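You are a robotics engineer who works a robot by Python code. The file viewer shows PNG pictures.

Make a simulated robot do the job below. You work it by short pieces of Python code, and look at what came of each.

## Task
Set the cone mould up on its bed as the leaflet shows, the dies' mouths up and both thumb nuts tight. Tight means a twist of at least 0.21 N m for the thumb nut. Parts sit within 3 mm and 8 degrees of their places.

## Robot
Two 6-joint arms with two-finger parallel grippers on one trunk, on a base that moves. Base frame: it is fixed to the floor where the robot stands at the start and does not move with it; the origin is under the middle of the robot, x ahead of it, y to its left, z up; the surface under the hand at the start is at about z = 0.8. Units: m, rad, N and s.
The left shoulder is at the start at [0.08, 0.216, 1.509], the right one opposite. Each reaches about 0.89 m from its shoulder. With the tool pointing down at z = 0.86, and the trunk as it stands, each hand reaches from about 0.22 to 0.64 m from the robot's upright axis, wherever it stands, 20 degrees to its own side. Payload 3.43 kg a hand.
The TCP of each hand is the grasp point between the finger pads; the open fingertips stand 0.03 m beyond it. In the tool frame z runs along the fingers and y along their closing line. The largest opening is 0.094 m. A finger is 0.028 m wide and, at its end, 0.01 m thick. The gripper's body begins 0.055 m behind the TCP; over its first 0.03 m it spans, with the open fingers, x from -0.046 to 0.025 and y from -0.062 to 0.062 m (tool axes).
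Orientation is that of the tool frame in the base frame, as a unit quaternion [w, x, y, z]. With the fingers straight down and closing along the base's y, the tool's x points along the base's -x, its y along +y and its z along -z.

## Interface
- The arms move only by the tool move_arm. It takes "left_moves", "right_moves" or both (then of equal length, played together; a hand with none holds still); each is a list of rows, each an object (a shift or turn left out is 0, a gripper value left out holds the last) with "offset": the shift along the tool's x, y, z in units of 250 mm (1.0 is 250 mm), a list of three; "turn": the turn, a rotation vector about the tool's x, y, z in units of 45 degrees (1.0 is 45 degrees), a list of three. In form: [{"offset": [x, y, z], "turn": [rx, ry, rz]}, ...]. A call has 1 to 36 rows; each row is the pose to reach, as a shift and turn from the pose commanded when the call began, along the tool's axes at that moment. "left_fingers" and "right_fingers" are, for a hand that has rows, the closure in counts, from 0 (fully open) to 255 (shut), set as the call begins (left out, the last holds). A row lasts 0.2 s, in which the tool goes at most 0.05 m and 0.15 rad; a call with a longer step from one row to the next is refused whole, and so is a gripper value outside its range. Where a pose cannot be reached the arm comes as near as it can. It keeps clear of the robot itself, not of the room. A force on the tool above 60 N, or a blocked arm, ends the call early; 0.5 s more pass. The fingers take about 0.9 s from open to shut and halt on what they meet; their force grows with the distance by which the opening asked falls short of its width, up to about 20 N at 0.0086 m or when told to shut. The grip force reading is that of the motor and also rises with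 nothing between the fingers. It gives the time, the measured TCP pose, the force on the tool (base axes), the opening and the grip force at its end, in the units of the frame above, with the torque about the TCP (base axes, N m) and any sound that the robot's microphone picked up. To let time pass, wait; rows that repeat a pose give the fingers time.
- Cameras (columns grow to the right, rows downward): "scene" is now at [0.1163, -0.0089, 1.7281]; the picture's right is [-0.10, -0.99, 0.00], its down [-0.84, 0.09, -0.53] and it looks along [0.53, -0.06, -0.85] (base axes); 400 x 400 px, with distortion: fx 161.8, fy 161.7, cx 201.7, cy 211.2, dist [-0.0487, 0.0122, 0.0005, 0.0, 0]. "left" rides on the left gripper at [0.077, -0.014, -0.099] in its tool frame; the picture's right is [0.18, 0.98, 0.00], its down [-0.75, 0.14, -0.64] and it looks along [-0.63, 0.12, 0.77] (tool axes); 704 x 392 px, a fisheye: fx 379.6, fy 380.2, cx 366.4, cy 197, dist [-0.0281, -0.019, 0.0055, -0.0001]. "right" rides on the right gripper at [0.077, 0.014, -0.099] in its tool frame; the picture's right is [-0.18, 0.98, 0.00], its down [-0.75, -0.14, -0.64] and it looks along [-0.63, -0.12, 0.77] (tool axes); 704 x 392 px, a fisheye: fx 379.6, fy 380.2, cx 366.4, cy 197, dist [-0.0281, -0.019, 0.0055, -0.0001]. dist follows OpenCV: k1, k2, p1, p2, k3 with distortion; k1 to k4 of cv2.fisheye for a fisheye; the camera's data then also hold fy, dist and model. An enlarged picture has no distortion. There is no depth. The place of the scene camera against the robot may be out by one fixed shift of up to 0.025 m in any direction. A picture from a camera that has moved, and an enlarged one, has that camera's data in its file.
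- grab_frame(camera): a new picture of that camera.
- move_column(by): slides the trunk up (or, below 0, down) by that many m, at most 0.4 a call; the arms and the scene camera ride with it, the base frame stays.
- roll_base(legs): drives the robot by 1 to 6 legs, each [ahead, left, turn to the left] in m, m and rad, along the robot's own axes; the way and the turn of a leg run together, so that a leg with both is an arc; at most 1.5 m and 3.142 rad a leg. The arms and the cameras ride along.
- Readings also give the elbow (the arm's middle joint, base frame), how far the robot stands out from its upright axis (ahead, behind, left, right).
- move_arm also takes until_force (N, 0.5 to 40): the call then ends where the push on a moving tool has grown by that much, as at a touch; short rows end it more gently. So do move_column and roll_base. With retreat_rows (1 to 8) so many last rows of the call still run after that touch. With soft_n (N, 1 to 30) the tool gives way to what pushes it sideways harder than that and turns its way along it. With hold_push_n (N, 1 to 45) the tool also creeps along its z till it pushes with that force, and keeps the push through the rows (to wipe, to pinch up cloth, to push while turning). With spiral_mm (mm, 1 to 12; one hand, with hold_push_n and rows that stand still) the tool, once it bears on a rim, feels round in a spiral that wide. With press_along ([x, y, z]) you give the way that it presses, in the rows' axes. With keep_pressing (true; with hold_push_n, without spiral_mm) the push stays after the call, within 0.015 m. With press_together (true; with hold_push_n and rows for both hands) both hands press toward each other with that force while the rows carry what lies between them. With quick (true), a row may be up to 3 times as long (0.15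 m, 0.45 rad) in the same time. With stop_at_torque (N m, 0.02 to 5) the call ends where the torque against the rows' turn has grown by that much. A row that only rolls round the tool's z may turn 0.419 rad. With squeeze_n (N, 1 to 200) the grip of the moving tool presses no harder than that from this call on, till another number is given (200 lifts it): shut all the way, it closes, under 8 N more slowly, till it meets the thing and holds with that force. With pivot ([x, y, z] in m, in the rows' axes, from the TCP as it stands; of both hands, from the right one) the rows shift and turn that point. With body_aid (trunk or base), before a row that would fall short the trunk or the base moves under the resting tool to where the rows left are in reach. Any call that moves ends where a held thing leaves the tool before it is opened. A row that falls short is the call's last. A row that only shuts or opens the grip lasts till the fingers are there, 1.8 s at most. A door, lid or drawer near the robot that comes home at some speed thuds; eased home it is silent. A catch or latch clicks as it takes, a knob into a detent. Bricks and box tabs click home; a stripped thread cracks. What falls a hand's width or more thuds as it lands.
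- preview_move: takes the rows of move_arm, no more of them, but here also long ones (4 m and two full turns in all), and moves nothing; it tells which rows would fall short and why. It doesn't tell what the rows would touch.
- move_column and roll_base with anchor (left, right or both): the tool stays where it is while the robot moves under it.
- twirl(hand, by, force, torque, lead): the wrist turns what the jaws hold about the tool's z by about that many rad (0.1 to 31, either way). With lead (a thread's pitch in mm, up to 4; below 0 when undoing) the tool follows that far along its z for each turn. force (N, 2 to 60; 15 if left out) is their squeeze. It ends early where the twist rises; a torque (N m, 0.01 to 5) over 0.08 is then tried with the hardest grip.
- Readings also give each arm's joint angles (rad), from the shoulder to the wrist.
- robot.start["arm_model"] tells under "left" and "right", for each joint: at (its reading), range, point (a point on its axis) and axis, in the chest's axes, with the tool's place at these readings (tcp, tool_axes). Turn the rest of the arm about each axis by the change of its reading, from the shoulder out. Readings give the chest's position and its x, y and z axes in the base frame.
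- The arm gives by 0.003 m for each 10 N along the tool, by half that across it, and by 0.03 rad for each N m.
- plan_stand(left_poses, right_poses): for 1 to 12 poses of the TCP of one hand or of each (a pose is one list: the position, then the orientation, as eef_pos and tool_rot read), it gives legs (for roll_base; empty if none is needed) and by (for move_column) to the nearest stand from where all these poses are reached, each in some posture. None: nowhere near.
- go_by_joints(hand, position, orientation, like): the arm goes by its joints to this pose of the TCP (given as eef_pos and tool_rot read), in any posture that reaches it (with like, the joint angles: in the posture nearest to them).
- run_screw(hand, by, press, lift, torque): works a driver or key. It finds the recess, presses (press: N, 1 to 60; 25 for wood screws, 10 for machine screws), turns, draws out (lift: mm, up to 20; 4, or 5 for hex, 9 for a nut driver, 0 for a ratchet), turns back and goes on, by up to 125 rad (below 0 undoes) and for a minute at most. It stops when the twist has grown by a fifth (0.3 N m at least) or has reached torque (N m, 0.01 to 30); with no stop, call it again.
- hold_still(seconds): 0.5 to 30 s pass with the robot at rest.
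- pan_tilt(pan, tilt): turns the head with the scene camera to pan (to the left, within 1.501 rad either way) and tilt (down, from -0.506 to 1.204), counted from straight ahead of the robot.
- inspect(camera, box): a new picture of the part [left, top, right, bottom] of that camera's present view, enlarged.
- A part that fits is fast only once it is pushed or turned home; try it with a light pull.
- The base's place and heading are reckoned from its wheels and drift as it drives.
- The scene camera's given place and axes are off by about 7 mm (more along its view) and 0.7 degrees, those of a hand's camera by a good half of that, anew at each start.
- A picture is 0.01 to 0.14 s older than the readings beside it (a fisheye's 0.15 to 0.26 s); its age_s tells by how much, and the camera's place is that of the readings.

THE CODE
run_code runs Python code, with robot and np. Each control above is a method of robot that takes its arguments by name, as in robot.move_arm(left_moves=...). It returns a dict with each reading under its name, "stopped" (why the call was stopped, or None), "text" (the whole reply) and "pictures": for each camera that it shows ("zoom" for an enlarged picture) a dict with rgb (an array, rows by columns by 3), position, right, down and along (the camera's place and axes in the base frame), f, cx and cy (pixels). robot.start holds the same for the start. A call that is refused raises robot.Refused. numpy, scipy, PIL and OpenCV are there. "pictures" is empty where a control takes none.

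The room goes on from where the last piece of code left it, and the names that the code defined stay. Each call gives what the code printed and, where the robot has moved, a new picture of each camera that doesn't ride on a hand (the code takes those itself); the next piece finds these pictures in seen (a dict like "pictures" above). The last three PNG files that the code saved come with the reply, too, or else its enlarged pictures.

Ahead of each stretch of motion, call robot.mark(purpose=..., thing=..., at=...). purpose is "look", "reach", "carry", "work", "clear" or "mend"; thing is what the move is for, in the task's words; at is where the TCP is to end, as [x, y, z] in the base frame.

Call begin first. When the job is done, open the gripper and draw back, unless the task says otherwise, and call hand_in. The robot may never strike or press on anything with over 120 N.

Request:
begin()

```text
The code runs in /workdir/runs/start0.
t: 0.0
left_eef_pos: [0.4539, 0.3041, 1.0508]
left_tool_rot: [0.0, 0.0, 1.0, 0.0]
left_contact_force: [-0.2, -0.1, 0.0]
left_torque: [-0.03, 0.01, 0.01]
left_opening: 0.0938
left_grip_force: 0.0
left_joint angles: [0.23, 0.12, 0.0, 1.89, 0.0, -2.011, -0.23]
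left_elbow: [0.158, 0.2338, 1.1545]
right_eef_pos: [0.6194, -0.0709, 1.0901]
right_tool_rot: [0.0, -0.001, 1.0, 0.0]
right_contact_force: [-0.7, 0.5, -0.5]
right_torque: [-0.01, 0.0, -0.01]
right_opening: 0.094
right_grip_force: 0.1
right_joint angles: [-0.262, 0.63, 0.0, 1.241, 0.0, -1.871, 0.26]
right_elbow: [0.3147, -0.1521, 1.2384]
trunk travel left (down, up): [-0.84, 0.0]
robot x, y, heading: [-0.0025, -0.0018, -0.002]
stands out: [0.666, 0.332, 0.365, 0.304]
chest position: [-0.0, -0.0002, 1.5079]
chest axes: [[1.0, 0.0, -0.0003], [0.0, 1.0, 0.0], [0.0003, 0.0, 1.0]]
head pan, tilt: [-0.105, 1.014]
at 0 s; pictures: scene
```

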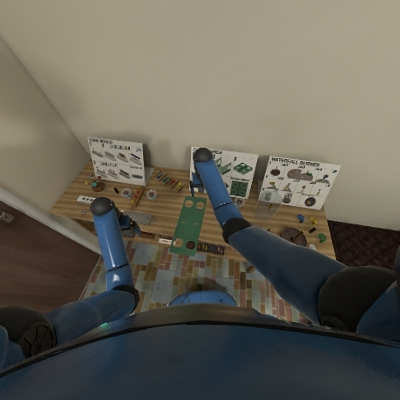

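```python
from PIL import Image
import cv2, json
def save(p,name,scale=1):
    im=Image.fromarray(p['rgb'])
    if scale!=1: im=im.resize((int(im.width*scale),int(im.height*scale)),Image.LANCZOS)
    im.save(name)
print(robot.start.keys())
r=robot.inspect(camera='scene',box=[80,128,152,200]); save(r['pictures']['zoom'],'a.png'); print({k:(v if k!='rgb' else v.shape) for k,v in r['pictures']['zoom'].items()})
r=robot.inspect(camera='scene',box=[50,130,190,270]); save(r['pictures']['zoom'],'b.png')
r=robot.grab_frame(camera='left'); print(r['text']); save(r['pictures']['left'],'c.png',2)
print({k:(v if k!='rgb' else v.shape) for k,v in r['pictures']['left'].items()})
```

```text
dict_keys(['stopped', 'text', 't', 'left_eef_pos', 'left_tool_rot', 'left_contact_force', 'left_torque', 'left_opening', 'left_grip_force', 'left_joint angles', 'left_elbow', 'right_eef_pos', 'right_tool_rot', 'right_contact_force', 'right_torque', 'right_opening', 'right_grip_force', 'right_joint angles', 'right_elbow', 'trunk travel left (down, up)', 'robot x, y, heading', 'stands out', 'chest position', 'chest axes', 'head pan, tilt', 'pictures', 'arm_model'])
{'position': array([ 0.1163, -0.0089,  1.7281]), 'right': array([-1.043e-01, -9.945e-01,  1.000e-04]), 'down': array([-0.8447,  0.0886, -0.5279]), 'along': array([ 0.525 , -0.0551, -0.8493]), 'f': 850.1, 'cx': 662.2, 'cy': 456.3, 'age_s': 0.025, 'rgb': (400, 400, 3)}
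taken
{'position': array([0.3757, 0.2884, 1.1493]), 'right': array([-1.849e-01,  9.827e-01,  3.000e-04]), 'down': array([0.7527, 0.1414, 0.6429]), 'along': array([ 0.6318,  0.1191, -0.7659]), 'f': 379.6, 'cx': 366.4, 'cy': 197.0, 'fy': 380.2, 'dist': array([-0.0281, -0.019 ,  0.0055, -0.0001]), 'model': 'fisheye', 'age_s': 0.22, 'rgb': (392, 704, 3)}
at 0 s; pictures: a.png, b.png, c.png
```

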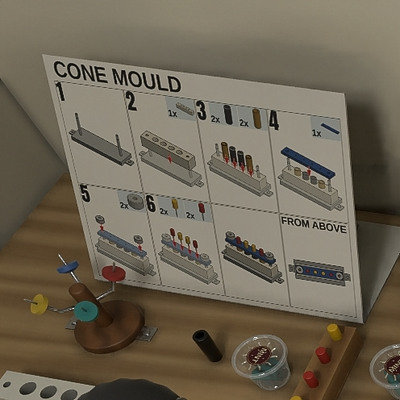

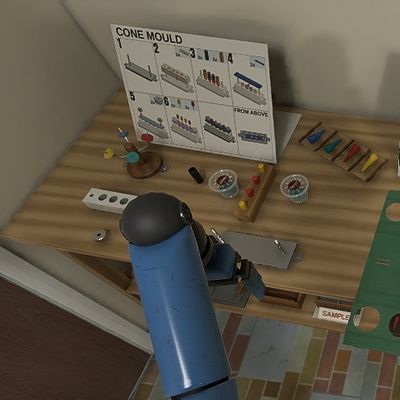

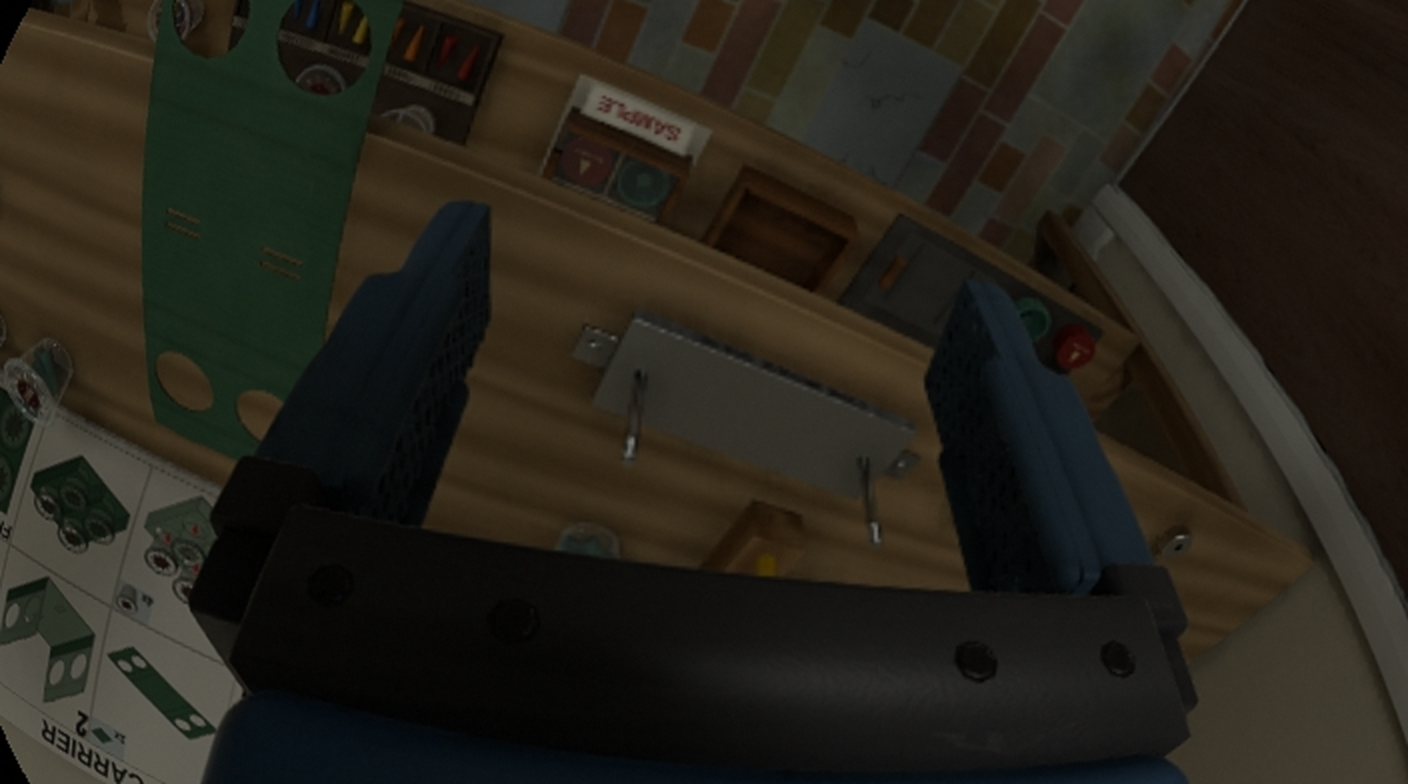

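```python
def zoom(cam,box,name,scale=2):
    r=robot.inspect(camera=cam,box=box); p=r['pictures']['zoom']; save(p,name,scale); return p
p=zoom('scene',[86,135,122,171],'a.png',3)
p=zoom('scene',[112,138,148,174],'b.png',3)
p=zoom('scene',[92,145,148,190],'c.png',3)
print(p['rgb'].shape,p['f'])
print(robot.start['arm_model'])
```

```text
(400, 400, 3) 1101.7
{'left': {'at': [0.23056, 0.12078, 0.0, 1.89106, 0.0, -2.0101, -0.23056], 'range': [[-1.8675, 1.8675], [-1.15192, 2.16421], [0.0, 0.0], [0.03491, 2.56563], [-2.86234, 2.86234], [-2.00713, 2.00713], [-3.00197, 3.00197]], 'point': [[0.0796, 0.2155, 0.1021], [0.0796, 0.2156, 0.0002], [0.0924, 0.2186, -0.1077], [0.158, 0.234, -0.3551], [0.2628, 0.2586, -0.3451], [0.4529, 0.3032, -0.2529], [0.4531, 0.3032, -0.3229]], 'axis': [[-0.0003, 0.0, 1.0], [0.2286, -0.9735, 0.0], [0.0, 0.0, 0.0], [0.2286, -0.9735, 0.0], [-0.8803, -0.2067, -0.4271], [0.2286, -0.9735, 0.0], [-0.002, -0.0005, 1.0]], 'slides': [False, False, False, False, False, False, False], 'tcp': [0.4533, 0.3033, -0.4579], 'tool_axes': [[-1.0, 0.0, -0.002], [0.0, 1.0, 0.0005], [0.002, 0.0005, -1.0]]}, 'right': {'at': [-0.2625, 0.63024, 0.0, 1.24128, -0.0007, -1.87117, 0.2604], 'range': [[-1.8675, 1.8675], [-1.15192, 2.16421], [0.0, 0.0], [0.03491, 2.56563], [-2.86234, 2.86234], [-2.00713, 2.00713], [-3.00197, 3.00197]], 'point': [[0.0796, -0.2157, 0.1021], [0.0796, -0.2157, 0.0002], [0.1415, -0.1991, -0.0876], [0.3148, -0.1525, -0.2707], [0.4192, -0.1245, -0.2759], [0.6183, -0.071, -0.2119], [0.6184, -0.071, -0.2819]], 'axis': [[0.0003, 0.0, -1.0], [0.2595, -0.9657, 0.0], [0.0, 0.0, 0.0], [0.2595, -0.9657, 0.0], [0.9223, 0.2478, 0.2965], [0.2593, -0.9658, 0.0007], [0.0007, -0.0005, -1.0]], 'slides': [False, False, False, False, False, False, False], 'tcp': [0.6185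, -0.0711, -0.4169], 'tool_axes': [[-1.0, -0.0018, -0.0007], [-0.0018, 1.0, -0.0005], [0.0007, -0.0005, -1.0]]}}
at 0 s; pictures: a.png, b.png, c.png
```

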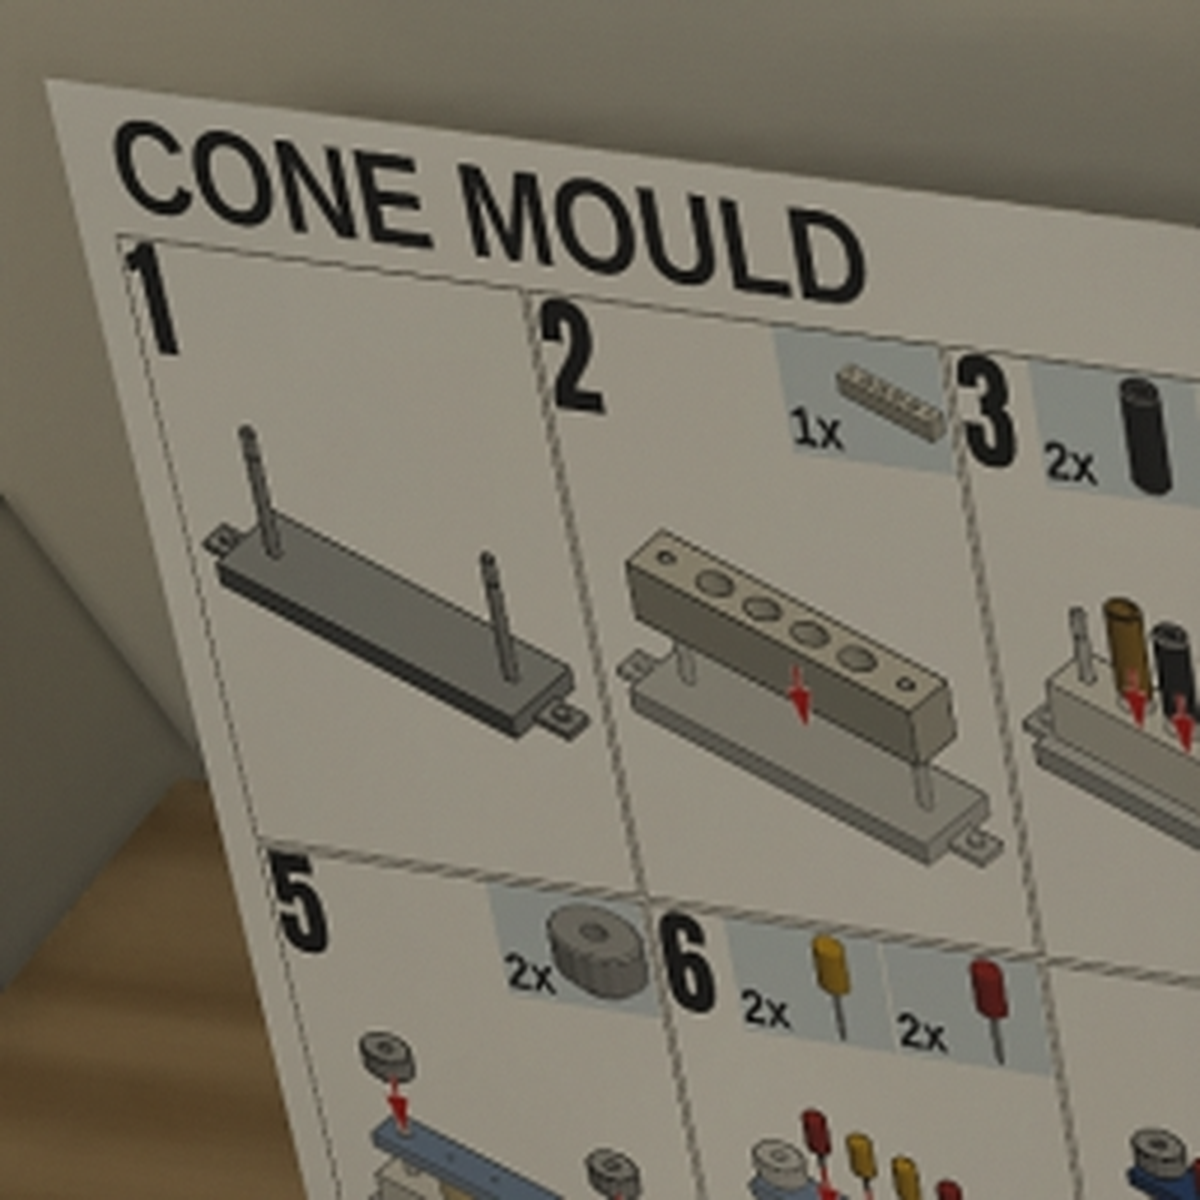

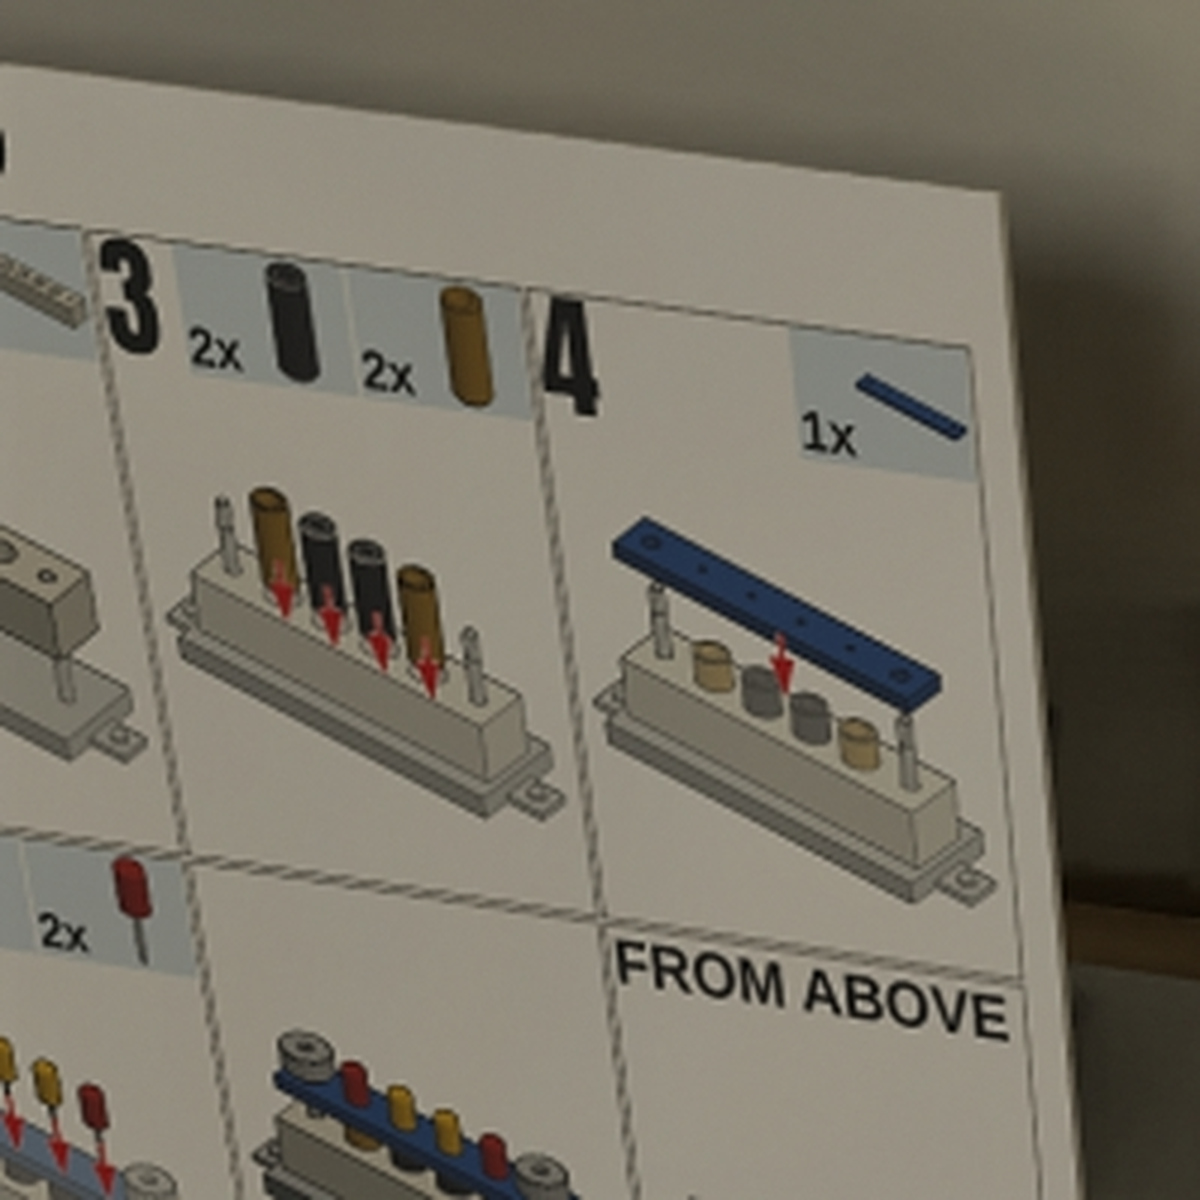

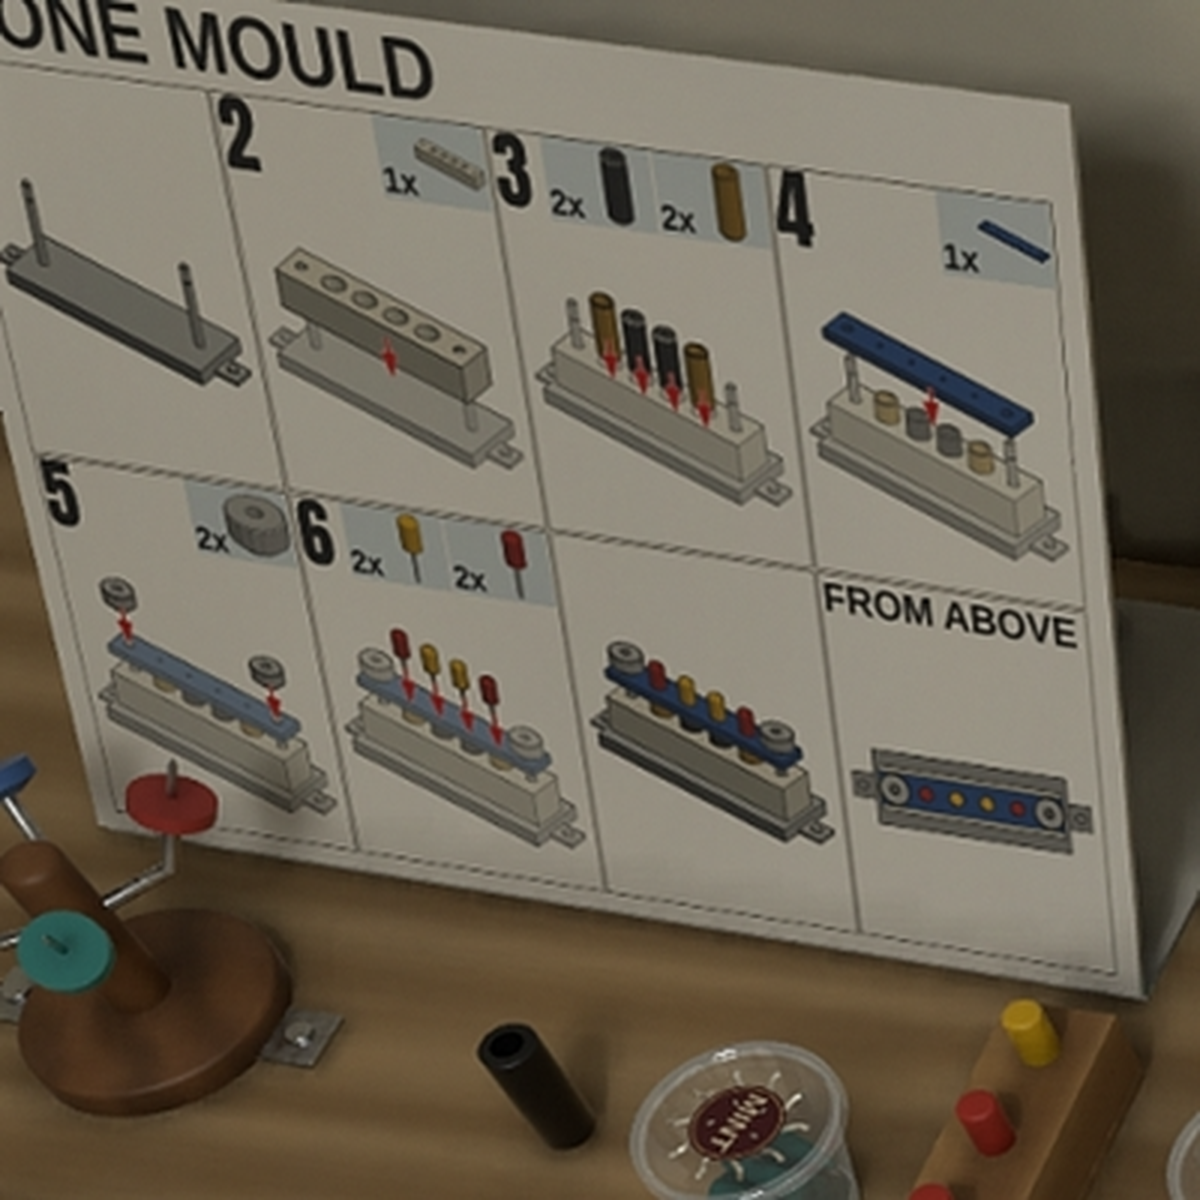

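```python
p=zoom('scene',[52,165,119,232],'a.png',3)
p=zoom('scene',[100,170,167,237],'b.png',3)
p=zoom('scene',[150,150,350,290],'c.png',3)
```

```text
at 0 s; pictures: a.png, b.png, c.png
```

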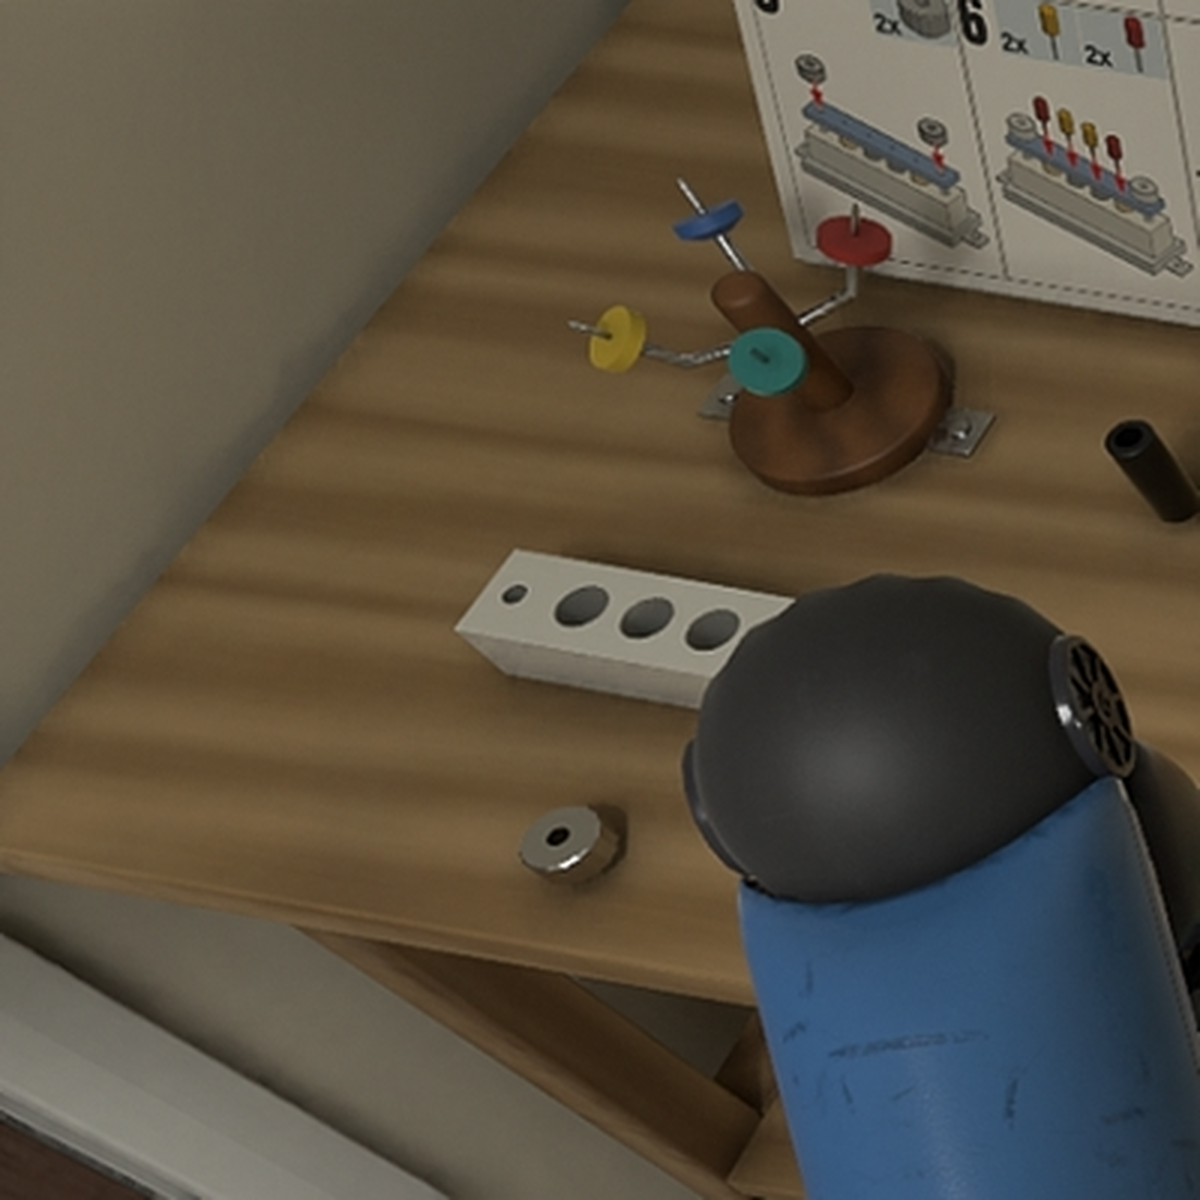

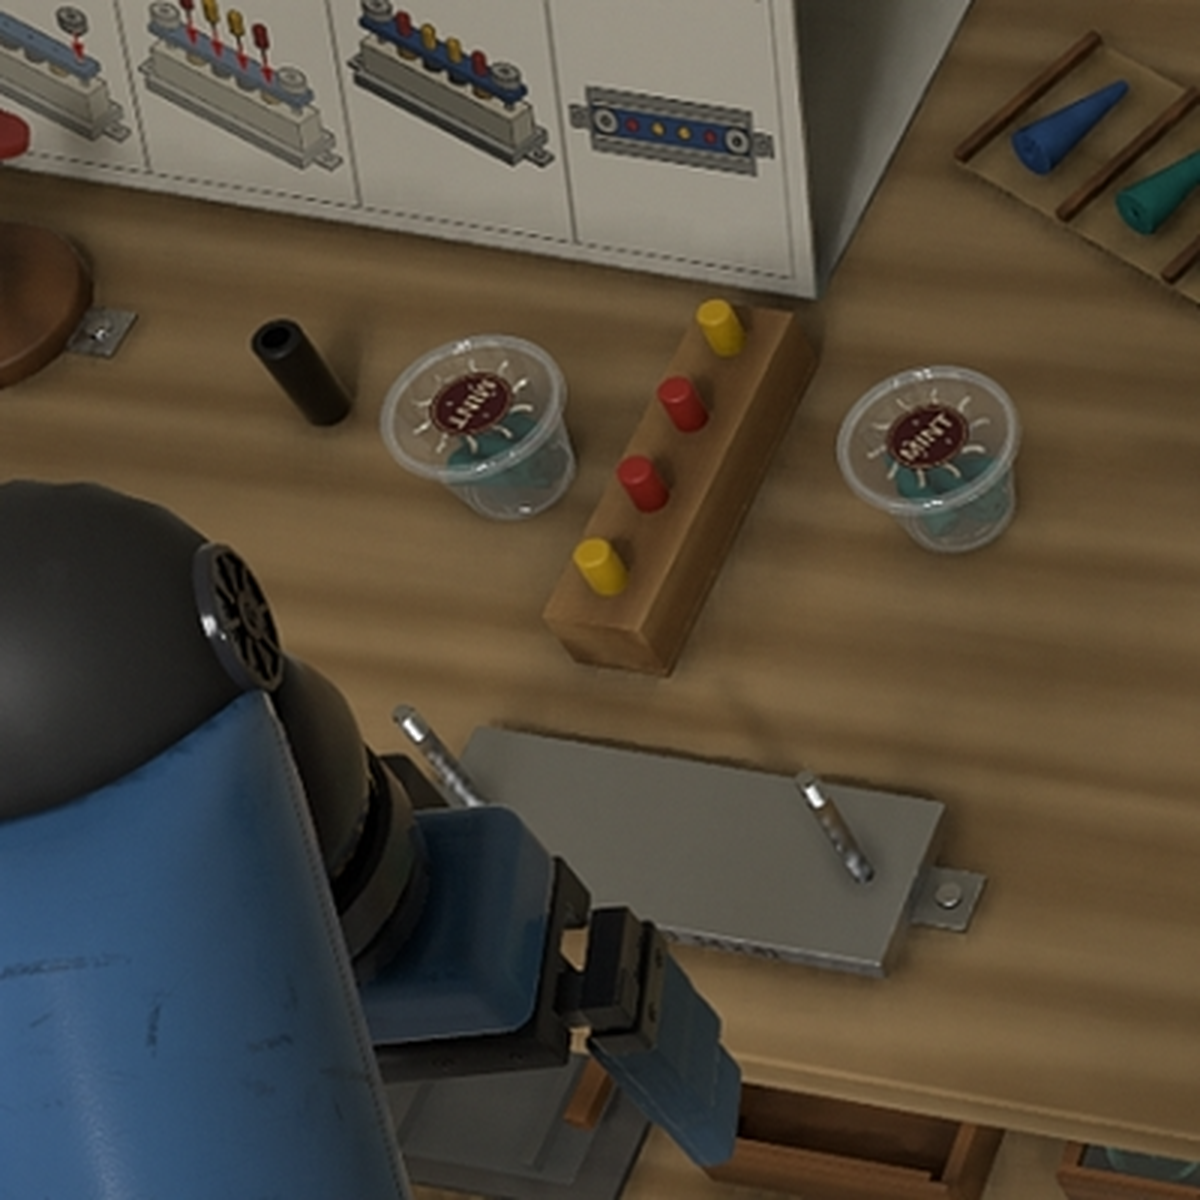

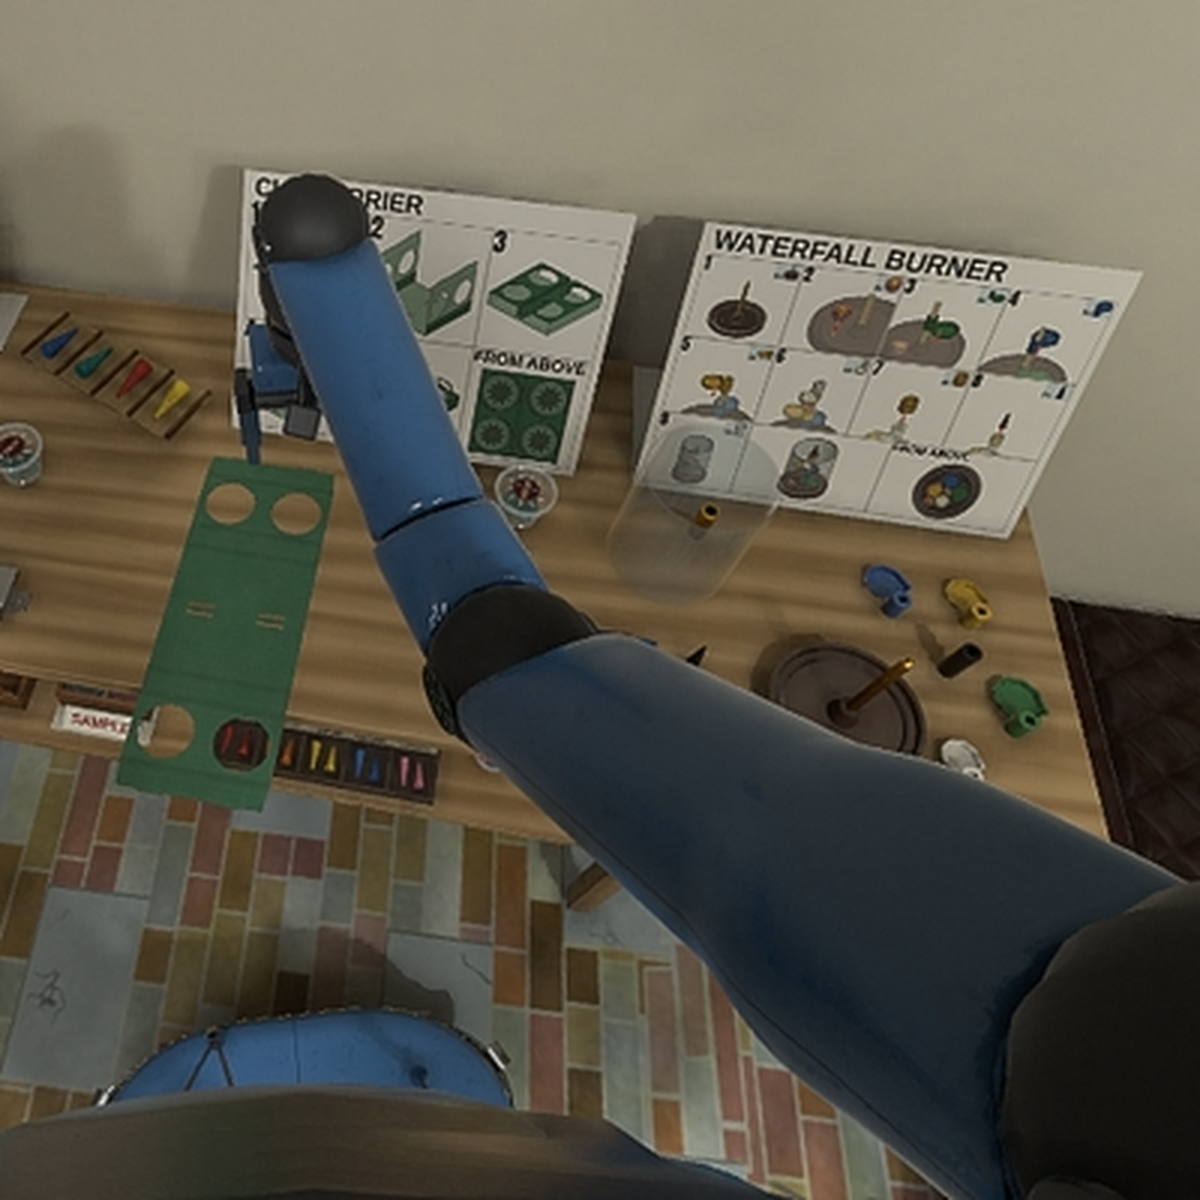

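```python
r=robot.grab_frame(camera='right'); save(r['pictures']['right'],'a.png',2)
r=robot.grab_frame(camera='scene'); save(r['pictures']['scene'],'b.png',3)
```

```text
at 0 s; pictures: a.png, b.png
```

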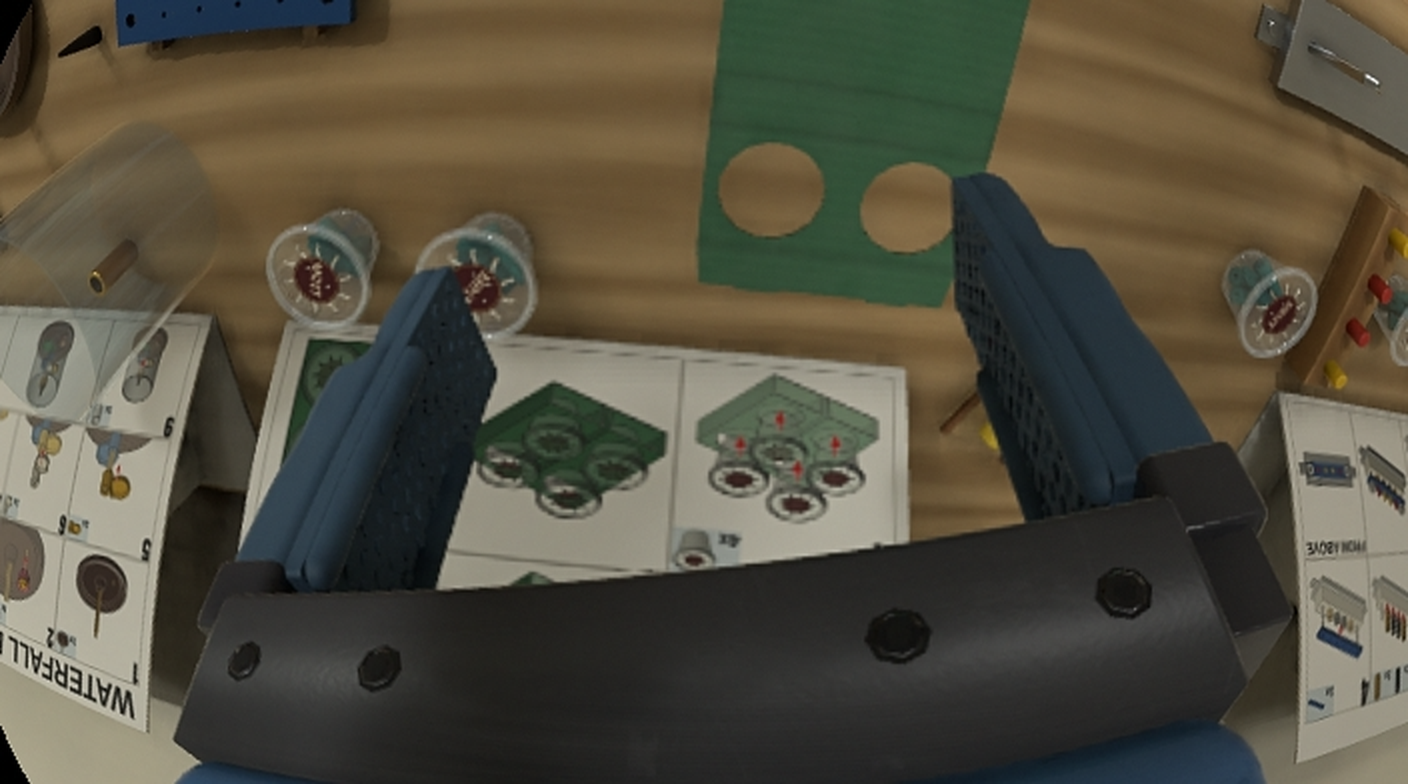

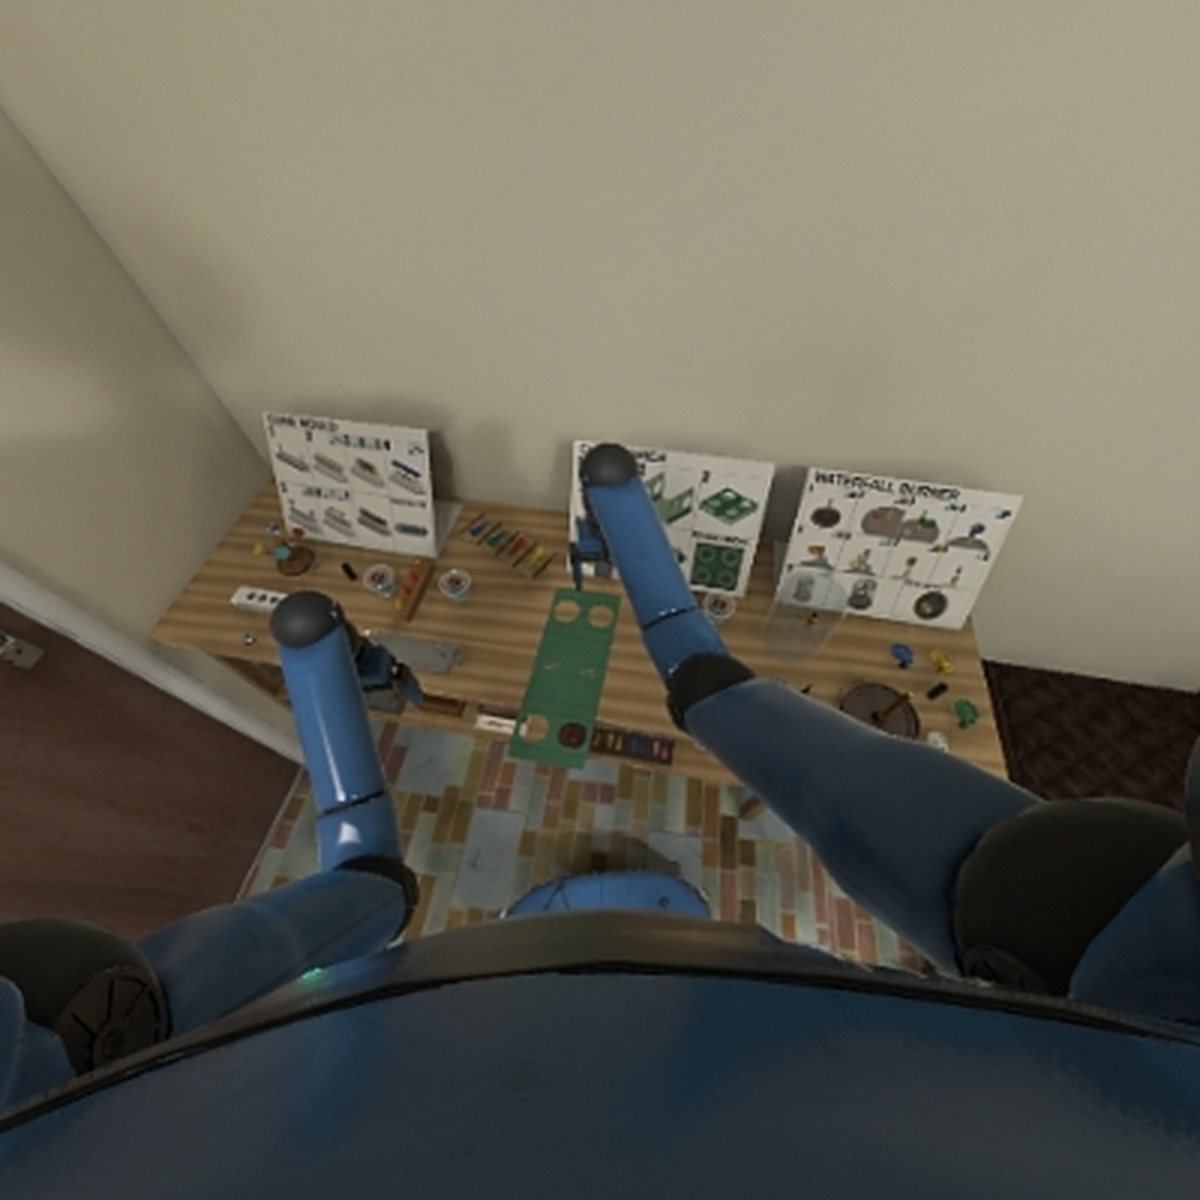

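```python
from scipy.spatial.transform import Rotation as Rot
def ray(p,u,v):
    if p.get('model')=='fisheye':
        K=np.array([[p['f'],0,p['cx']],[0,p['fy'],p['cy']],[0,0,1.]])
        x,y=cv2.fisheye.undistortPoints(np.array([[[u,v]]],float),K,np.array(p['dist'],float))[0,0]
    elif 'dist' in p and p['dist'] is not None:
        K=np.array([[p['f'],0,p['cx']],[0,p['fy'],p['cy']],[0,0,1.]])
        x,y=cv2.undistortPoints(np.array([[[u,v]]],float),K,np.array(p['dist'],float))[0,0]
    else:
        x=(u-p['cx'])/p['f']; y=(v-p['cy'])/p['f']
    d=x*np.array(p['right'])+y*np.array(p['down'])+np.array(p['along'])
    return np.array(p['position']),d/np.linalg.norm(d)
def hit(p,u,v,z,s=1):
    o,d=ray(p,(u+.5)/s-.5,(v+.5)/s-.5); return o+d*(z-o[2])/d[2]
Z={}
Z['r1']=zoom('scene',[240,180,307,247],'a.png',3)
Z['r2']=zoom('scene',[275,195,342,262],'b.png',3)
Z['r3']=zoom('right',[0,0,220,200],'c.png',2)
Z['l1']=zoom('scene',[52,165,119,232],'x.jpg',3)
Z['l2']=zoom('scene',[100,170,167,237],'x.jpg',3)
```

```text
at 0 s; pictures: a.png, b.png, c.png
```

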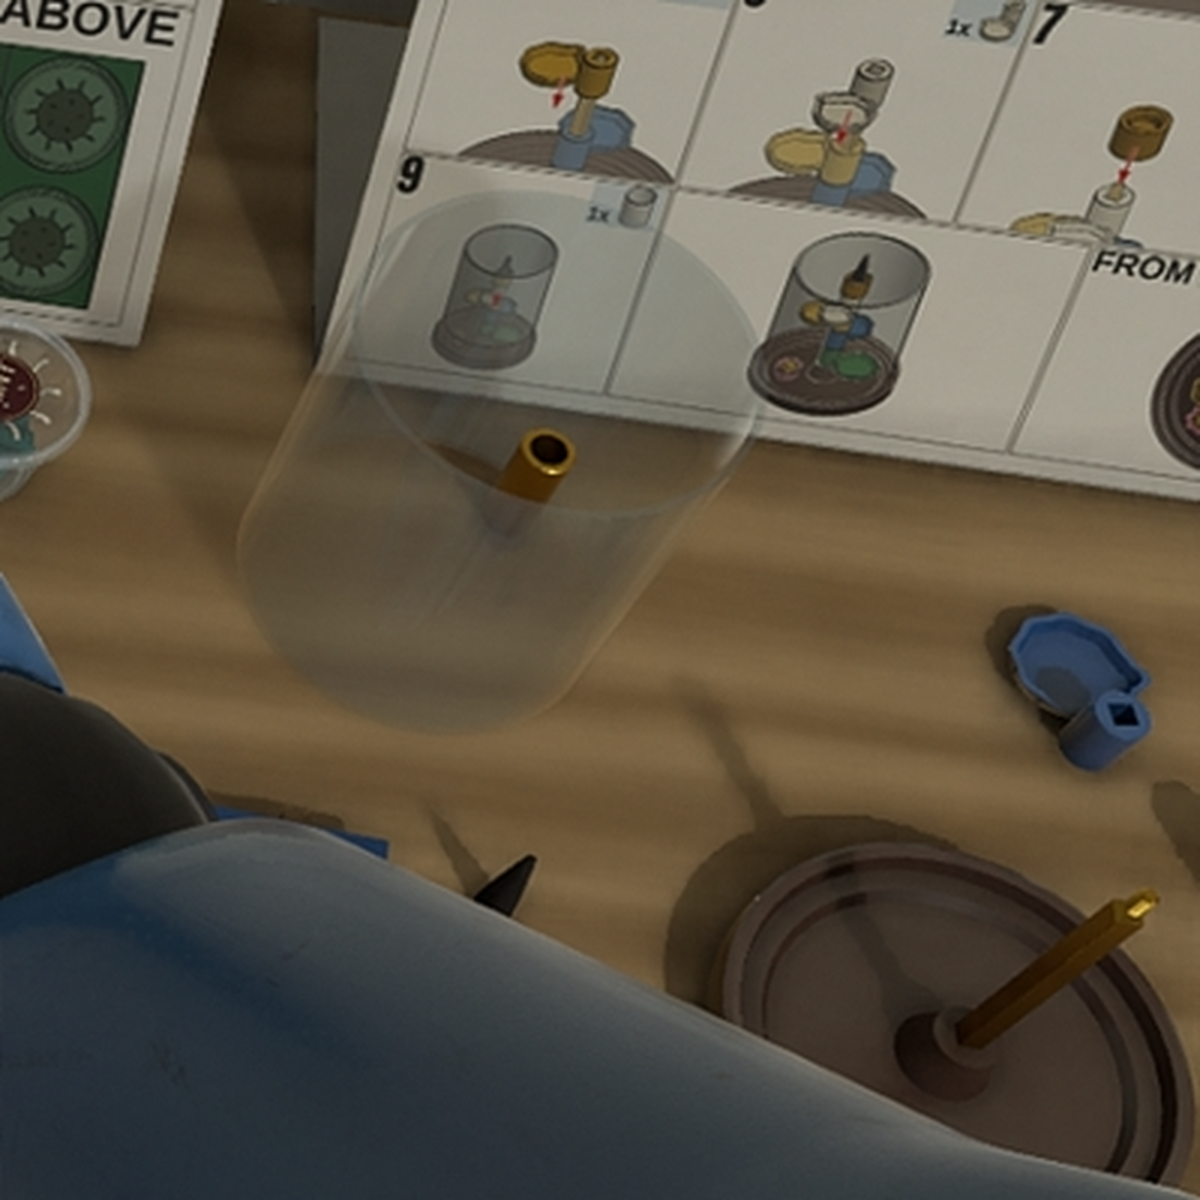

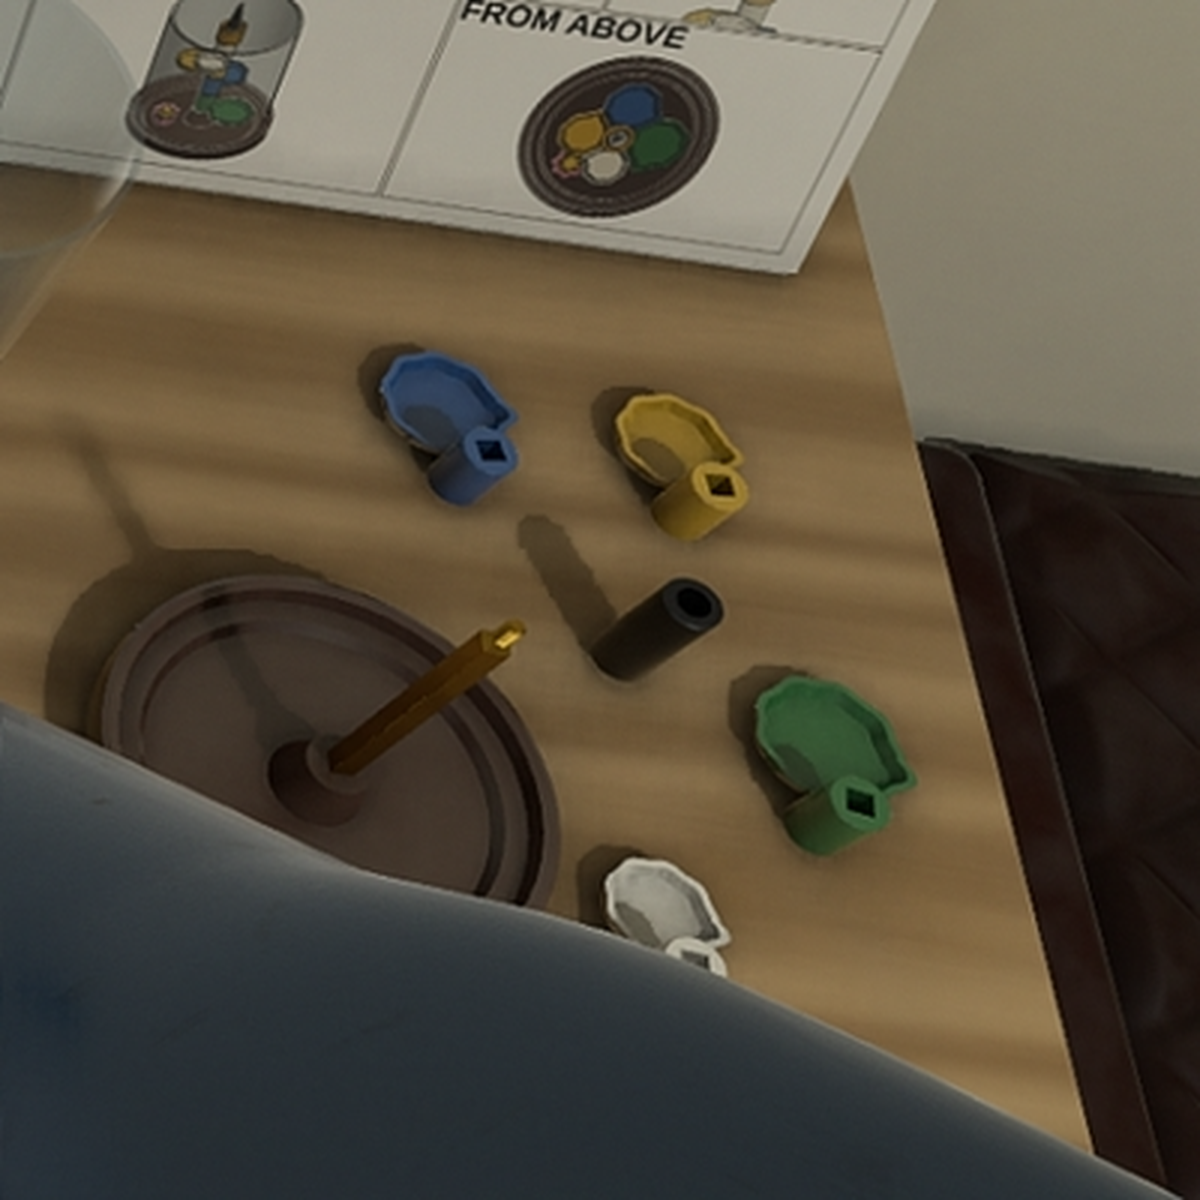

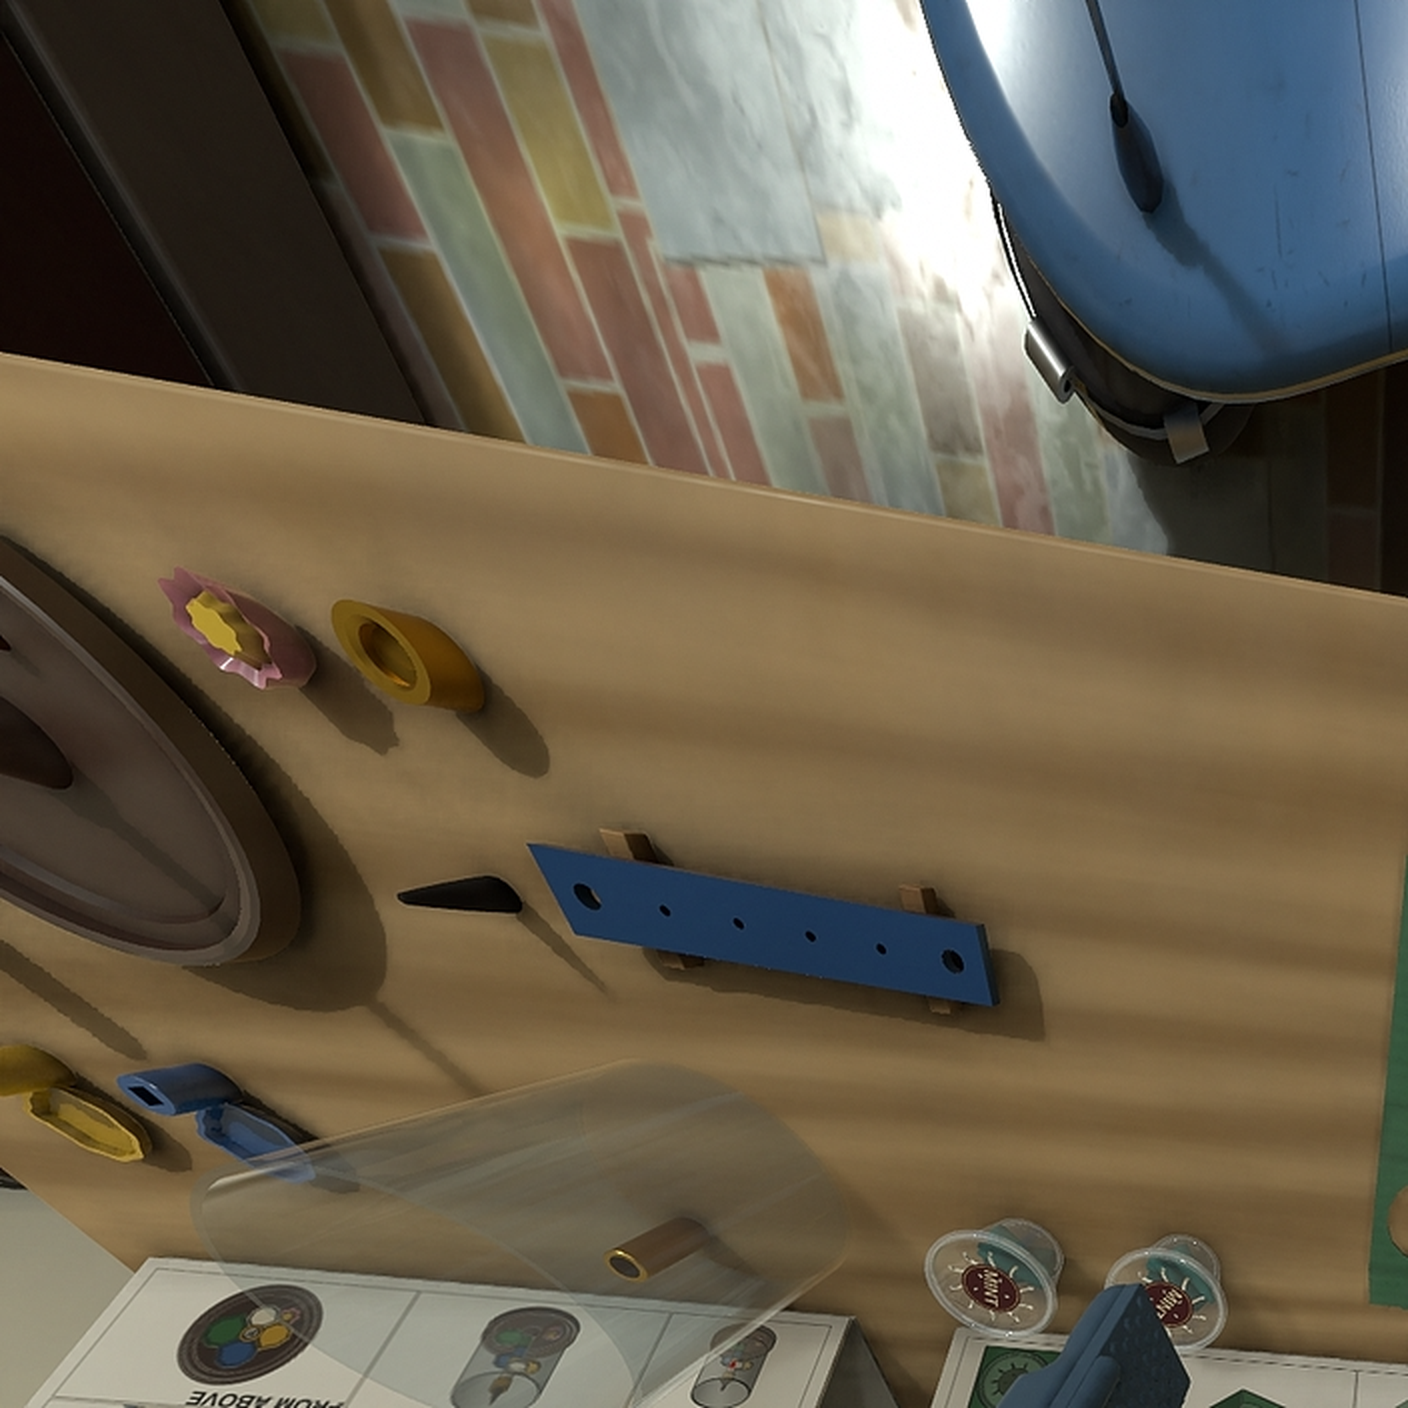

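```python
def bright(p,name,scale=2,g=0.7):
    a=(255*(p['rgb']/255.)**g).astype(np.uint8); save({'rgb':a},name,scale)
Z['l3']=zoom('left',[400,100,704,392],'a.png',2); bright(Z['l3'],'a.png')
Z['l4']=zoom('left',[240,0,580,200],'b.png',2); bright(Z['l4'],'b.png')
Z['l5']=zoom('left',[0,0,300,250],'c.png',2); bright(Z['l5'],'c.png')
```

```text
at 0 s; pictures: a.png, b.png, c.png
```

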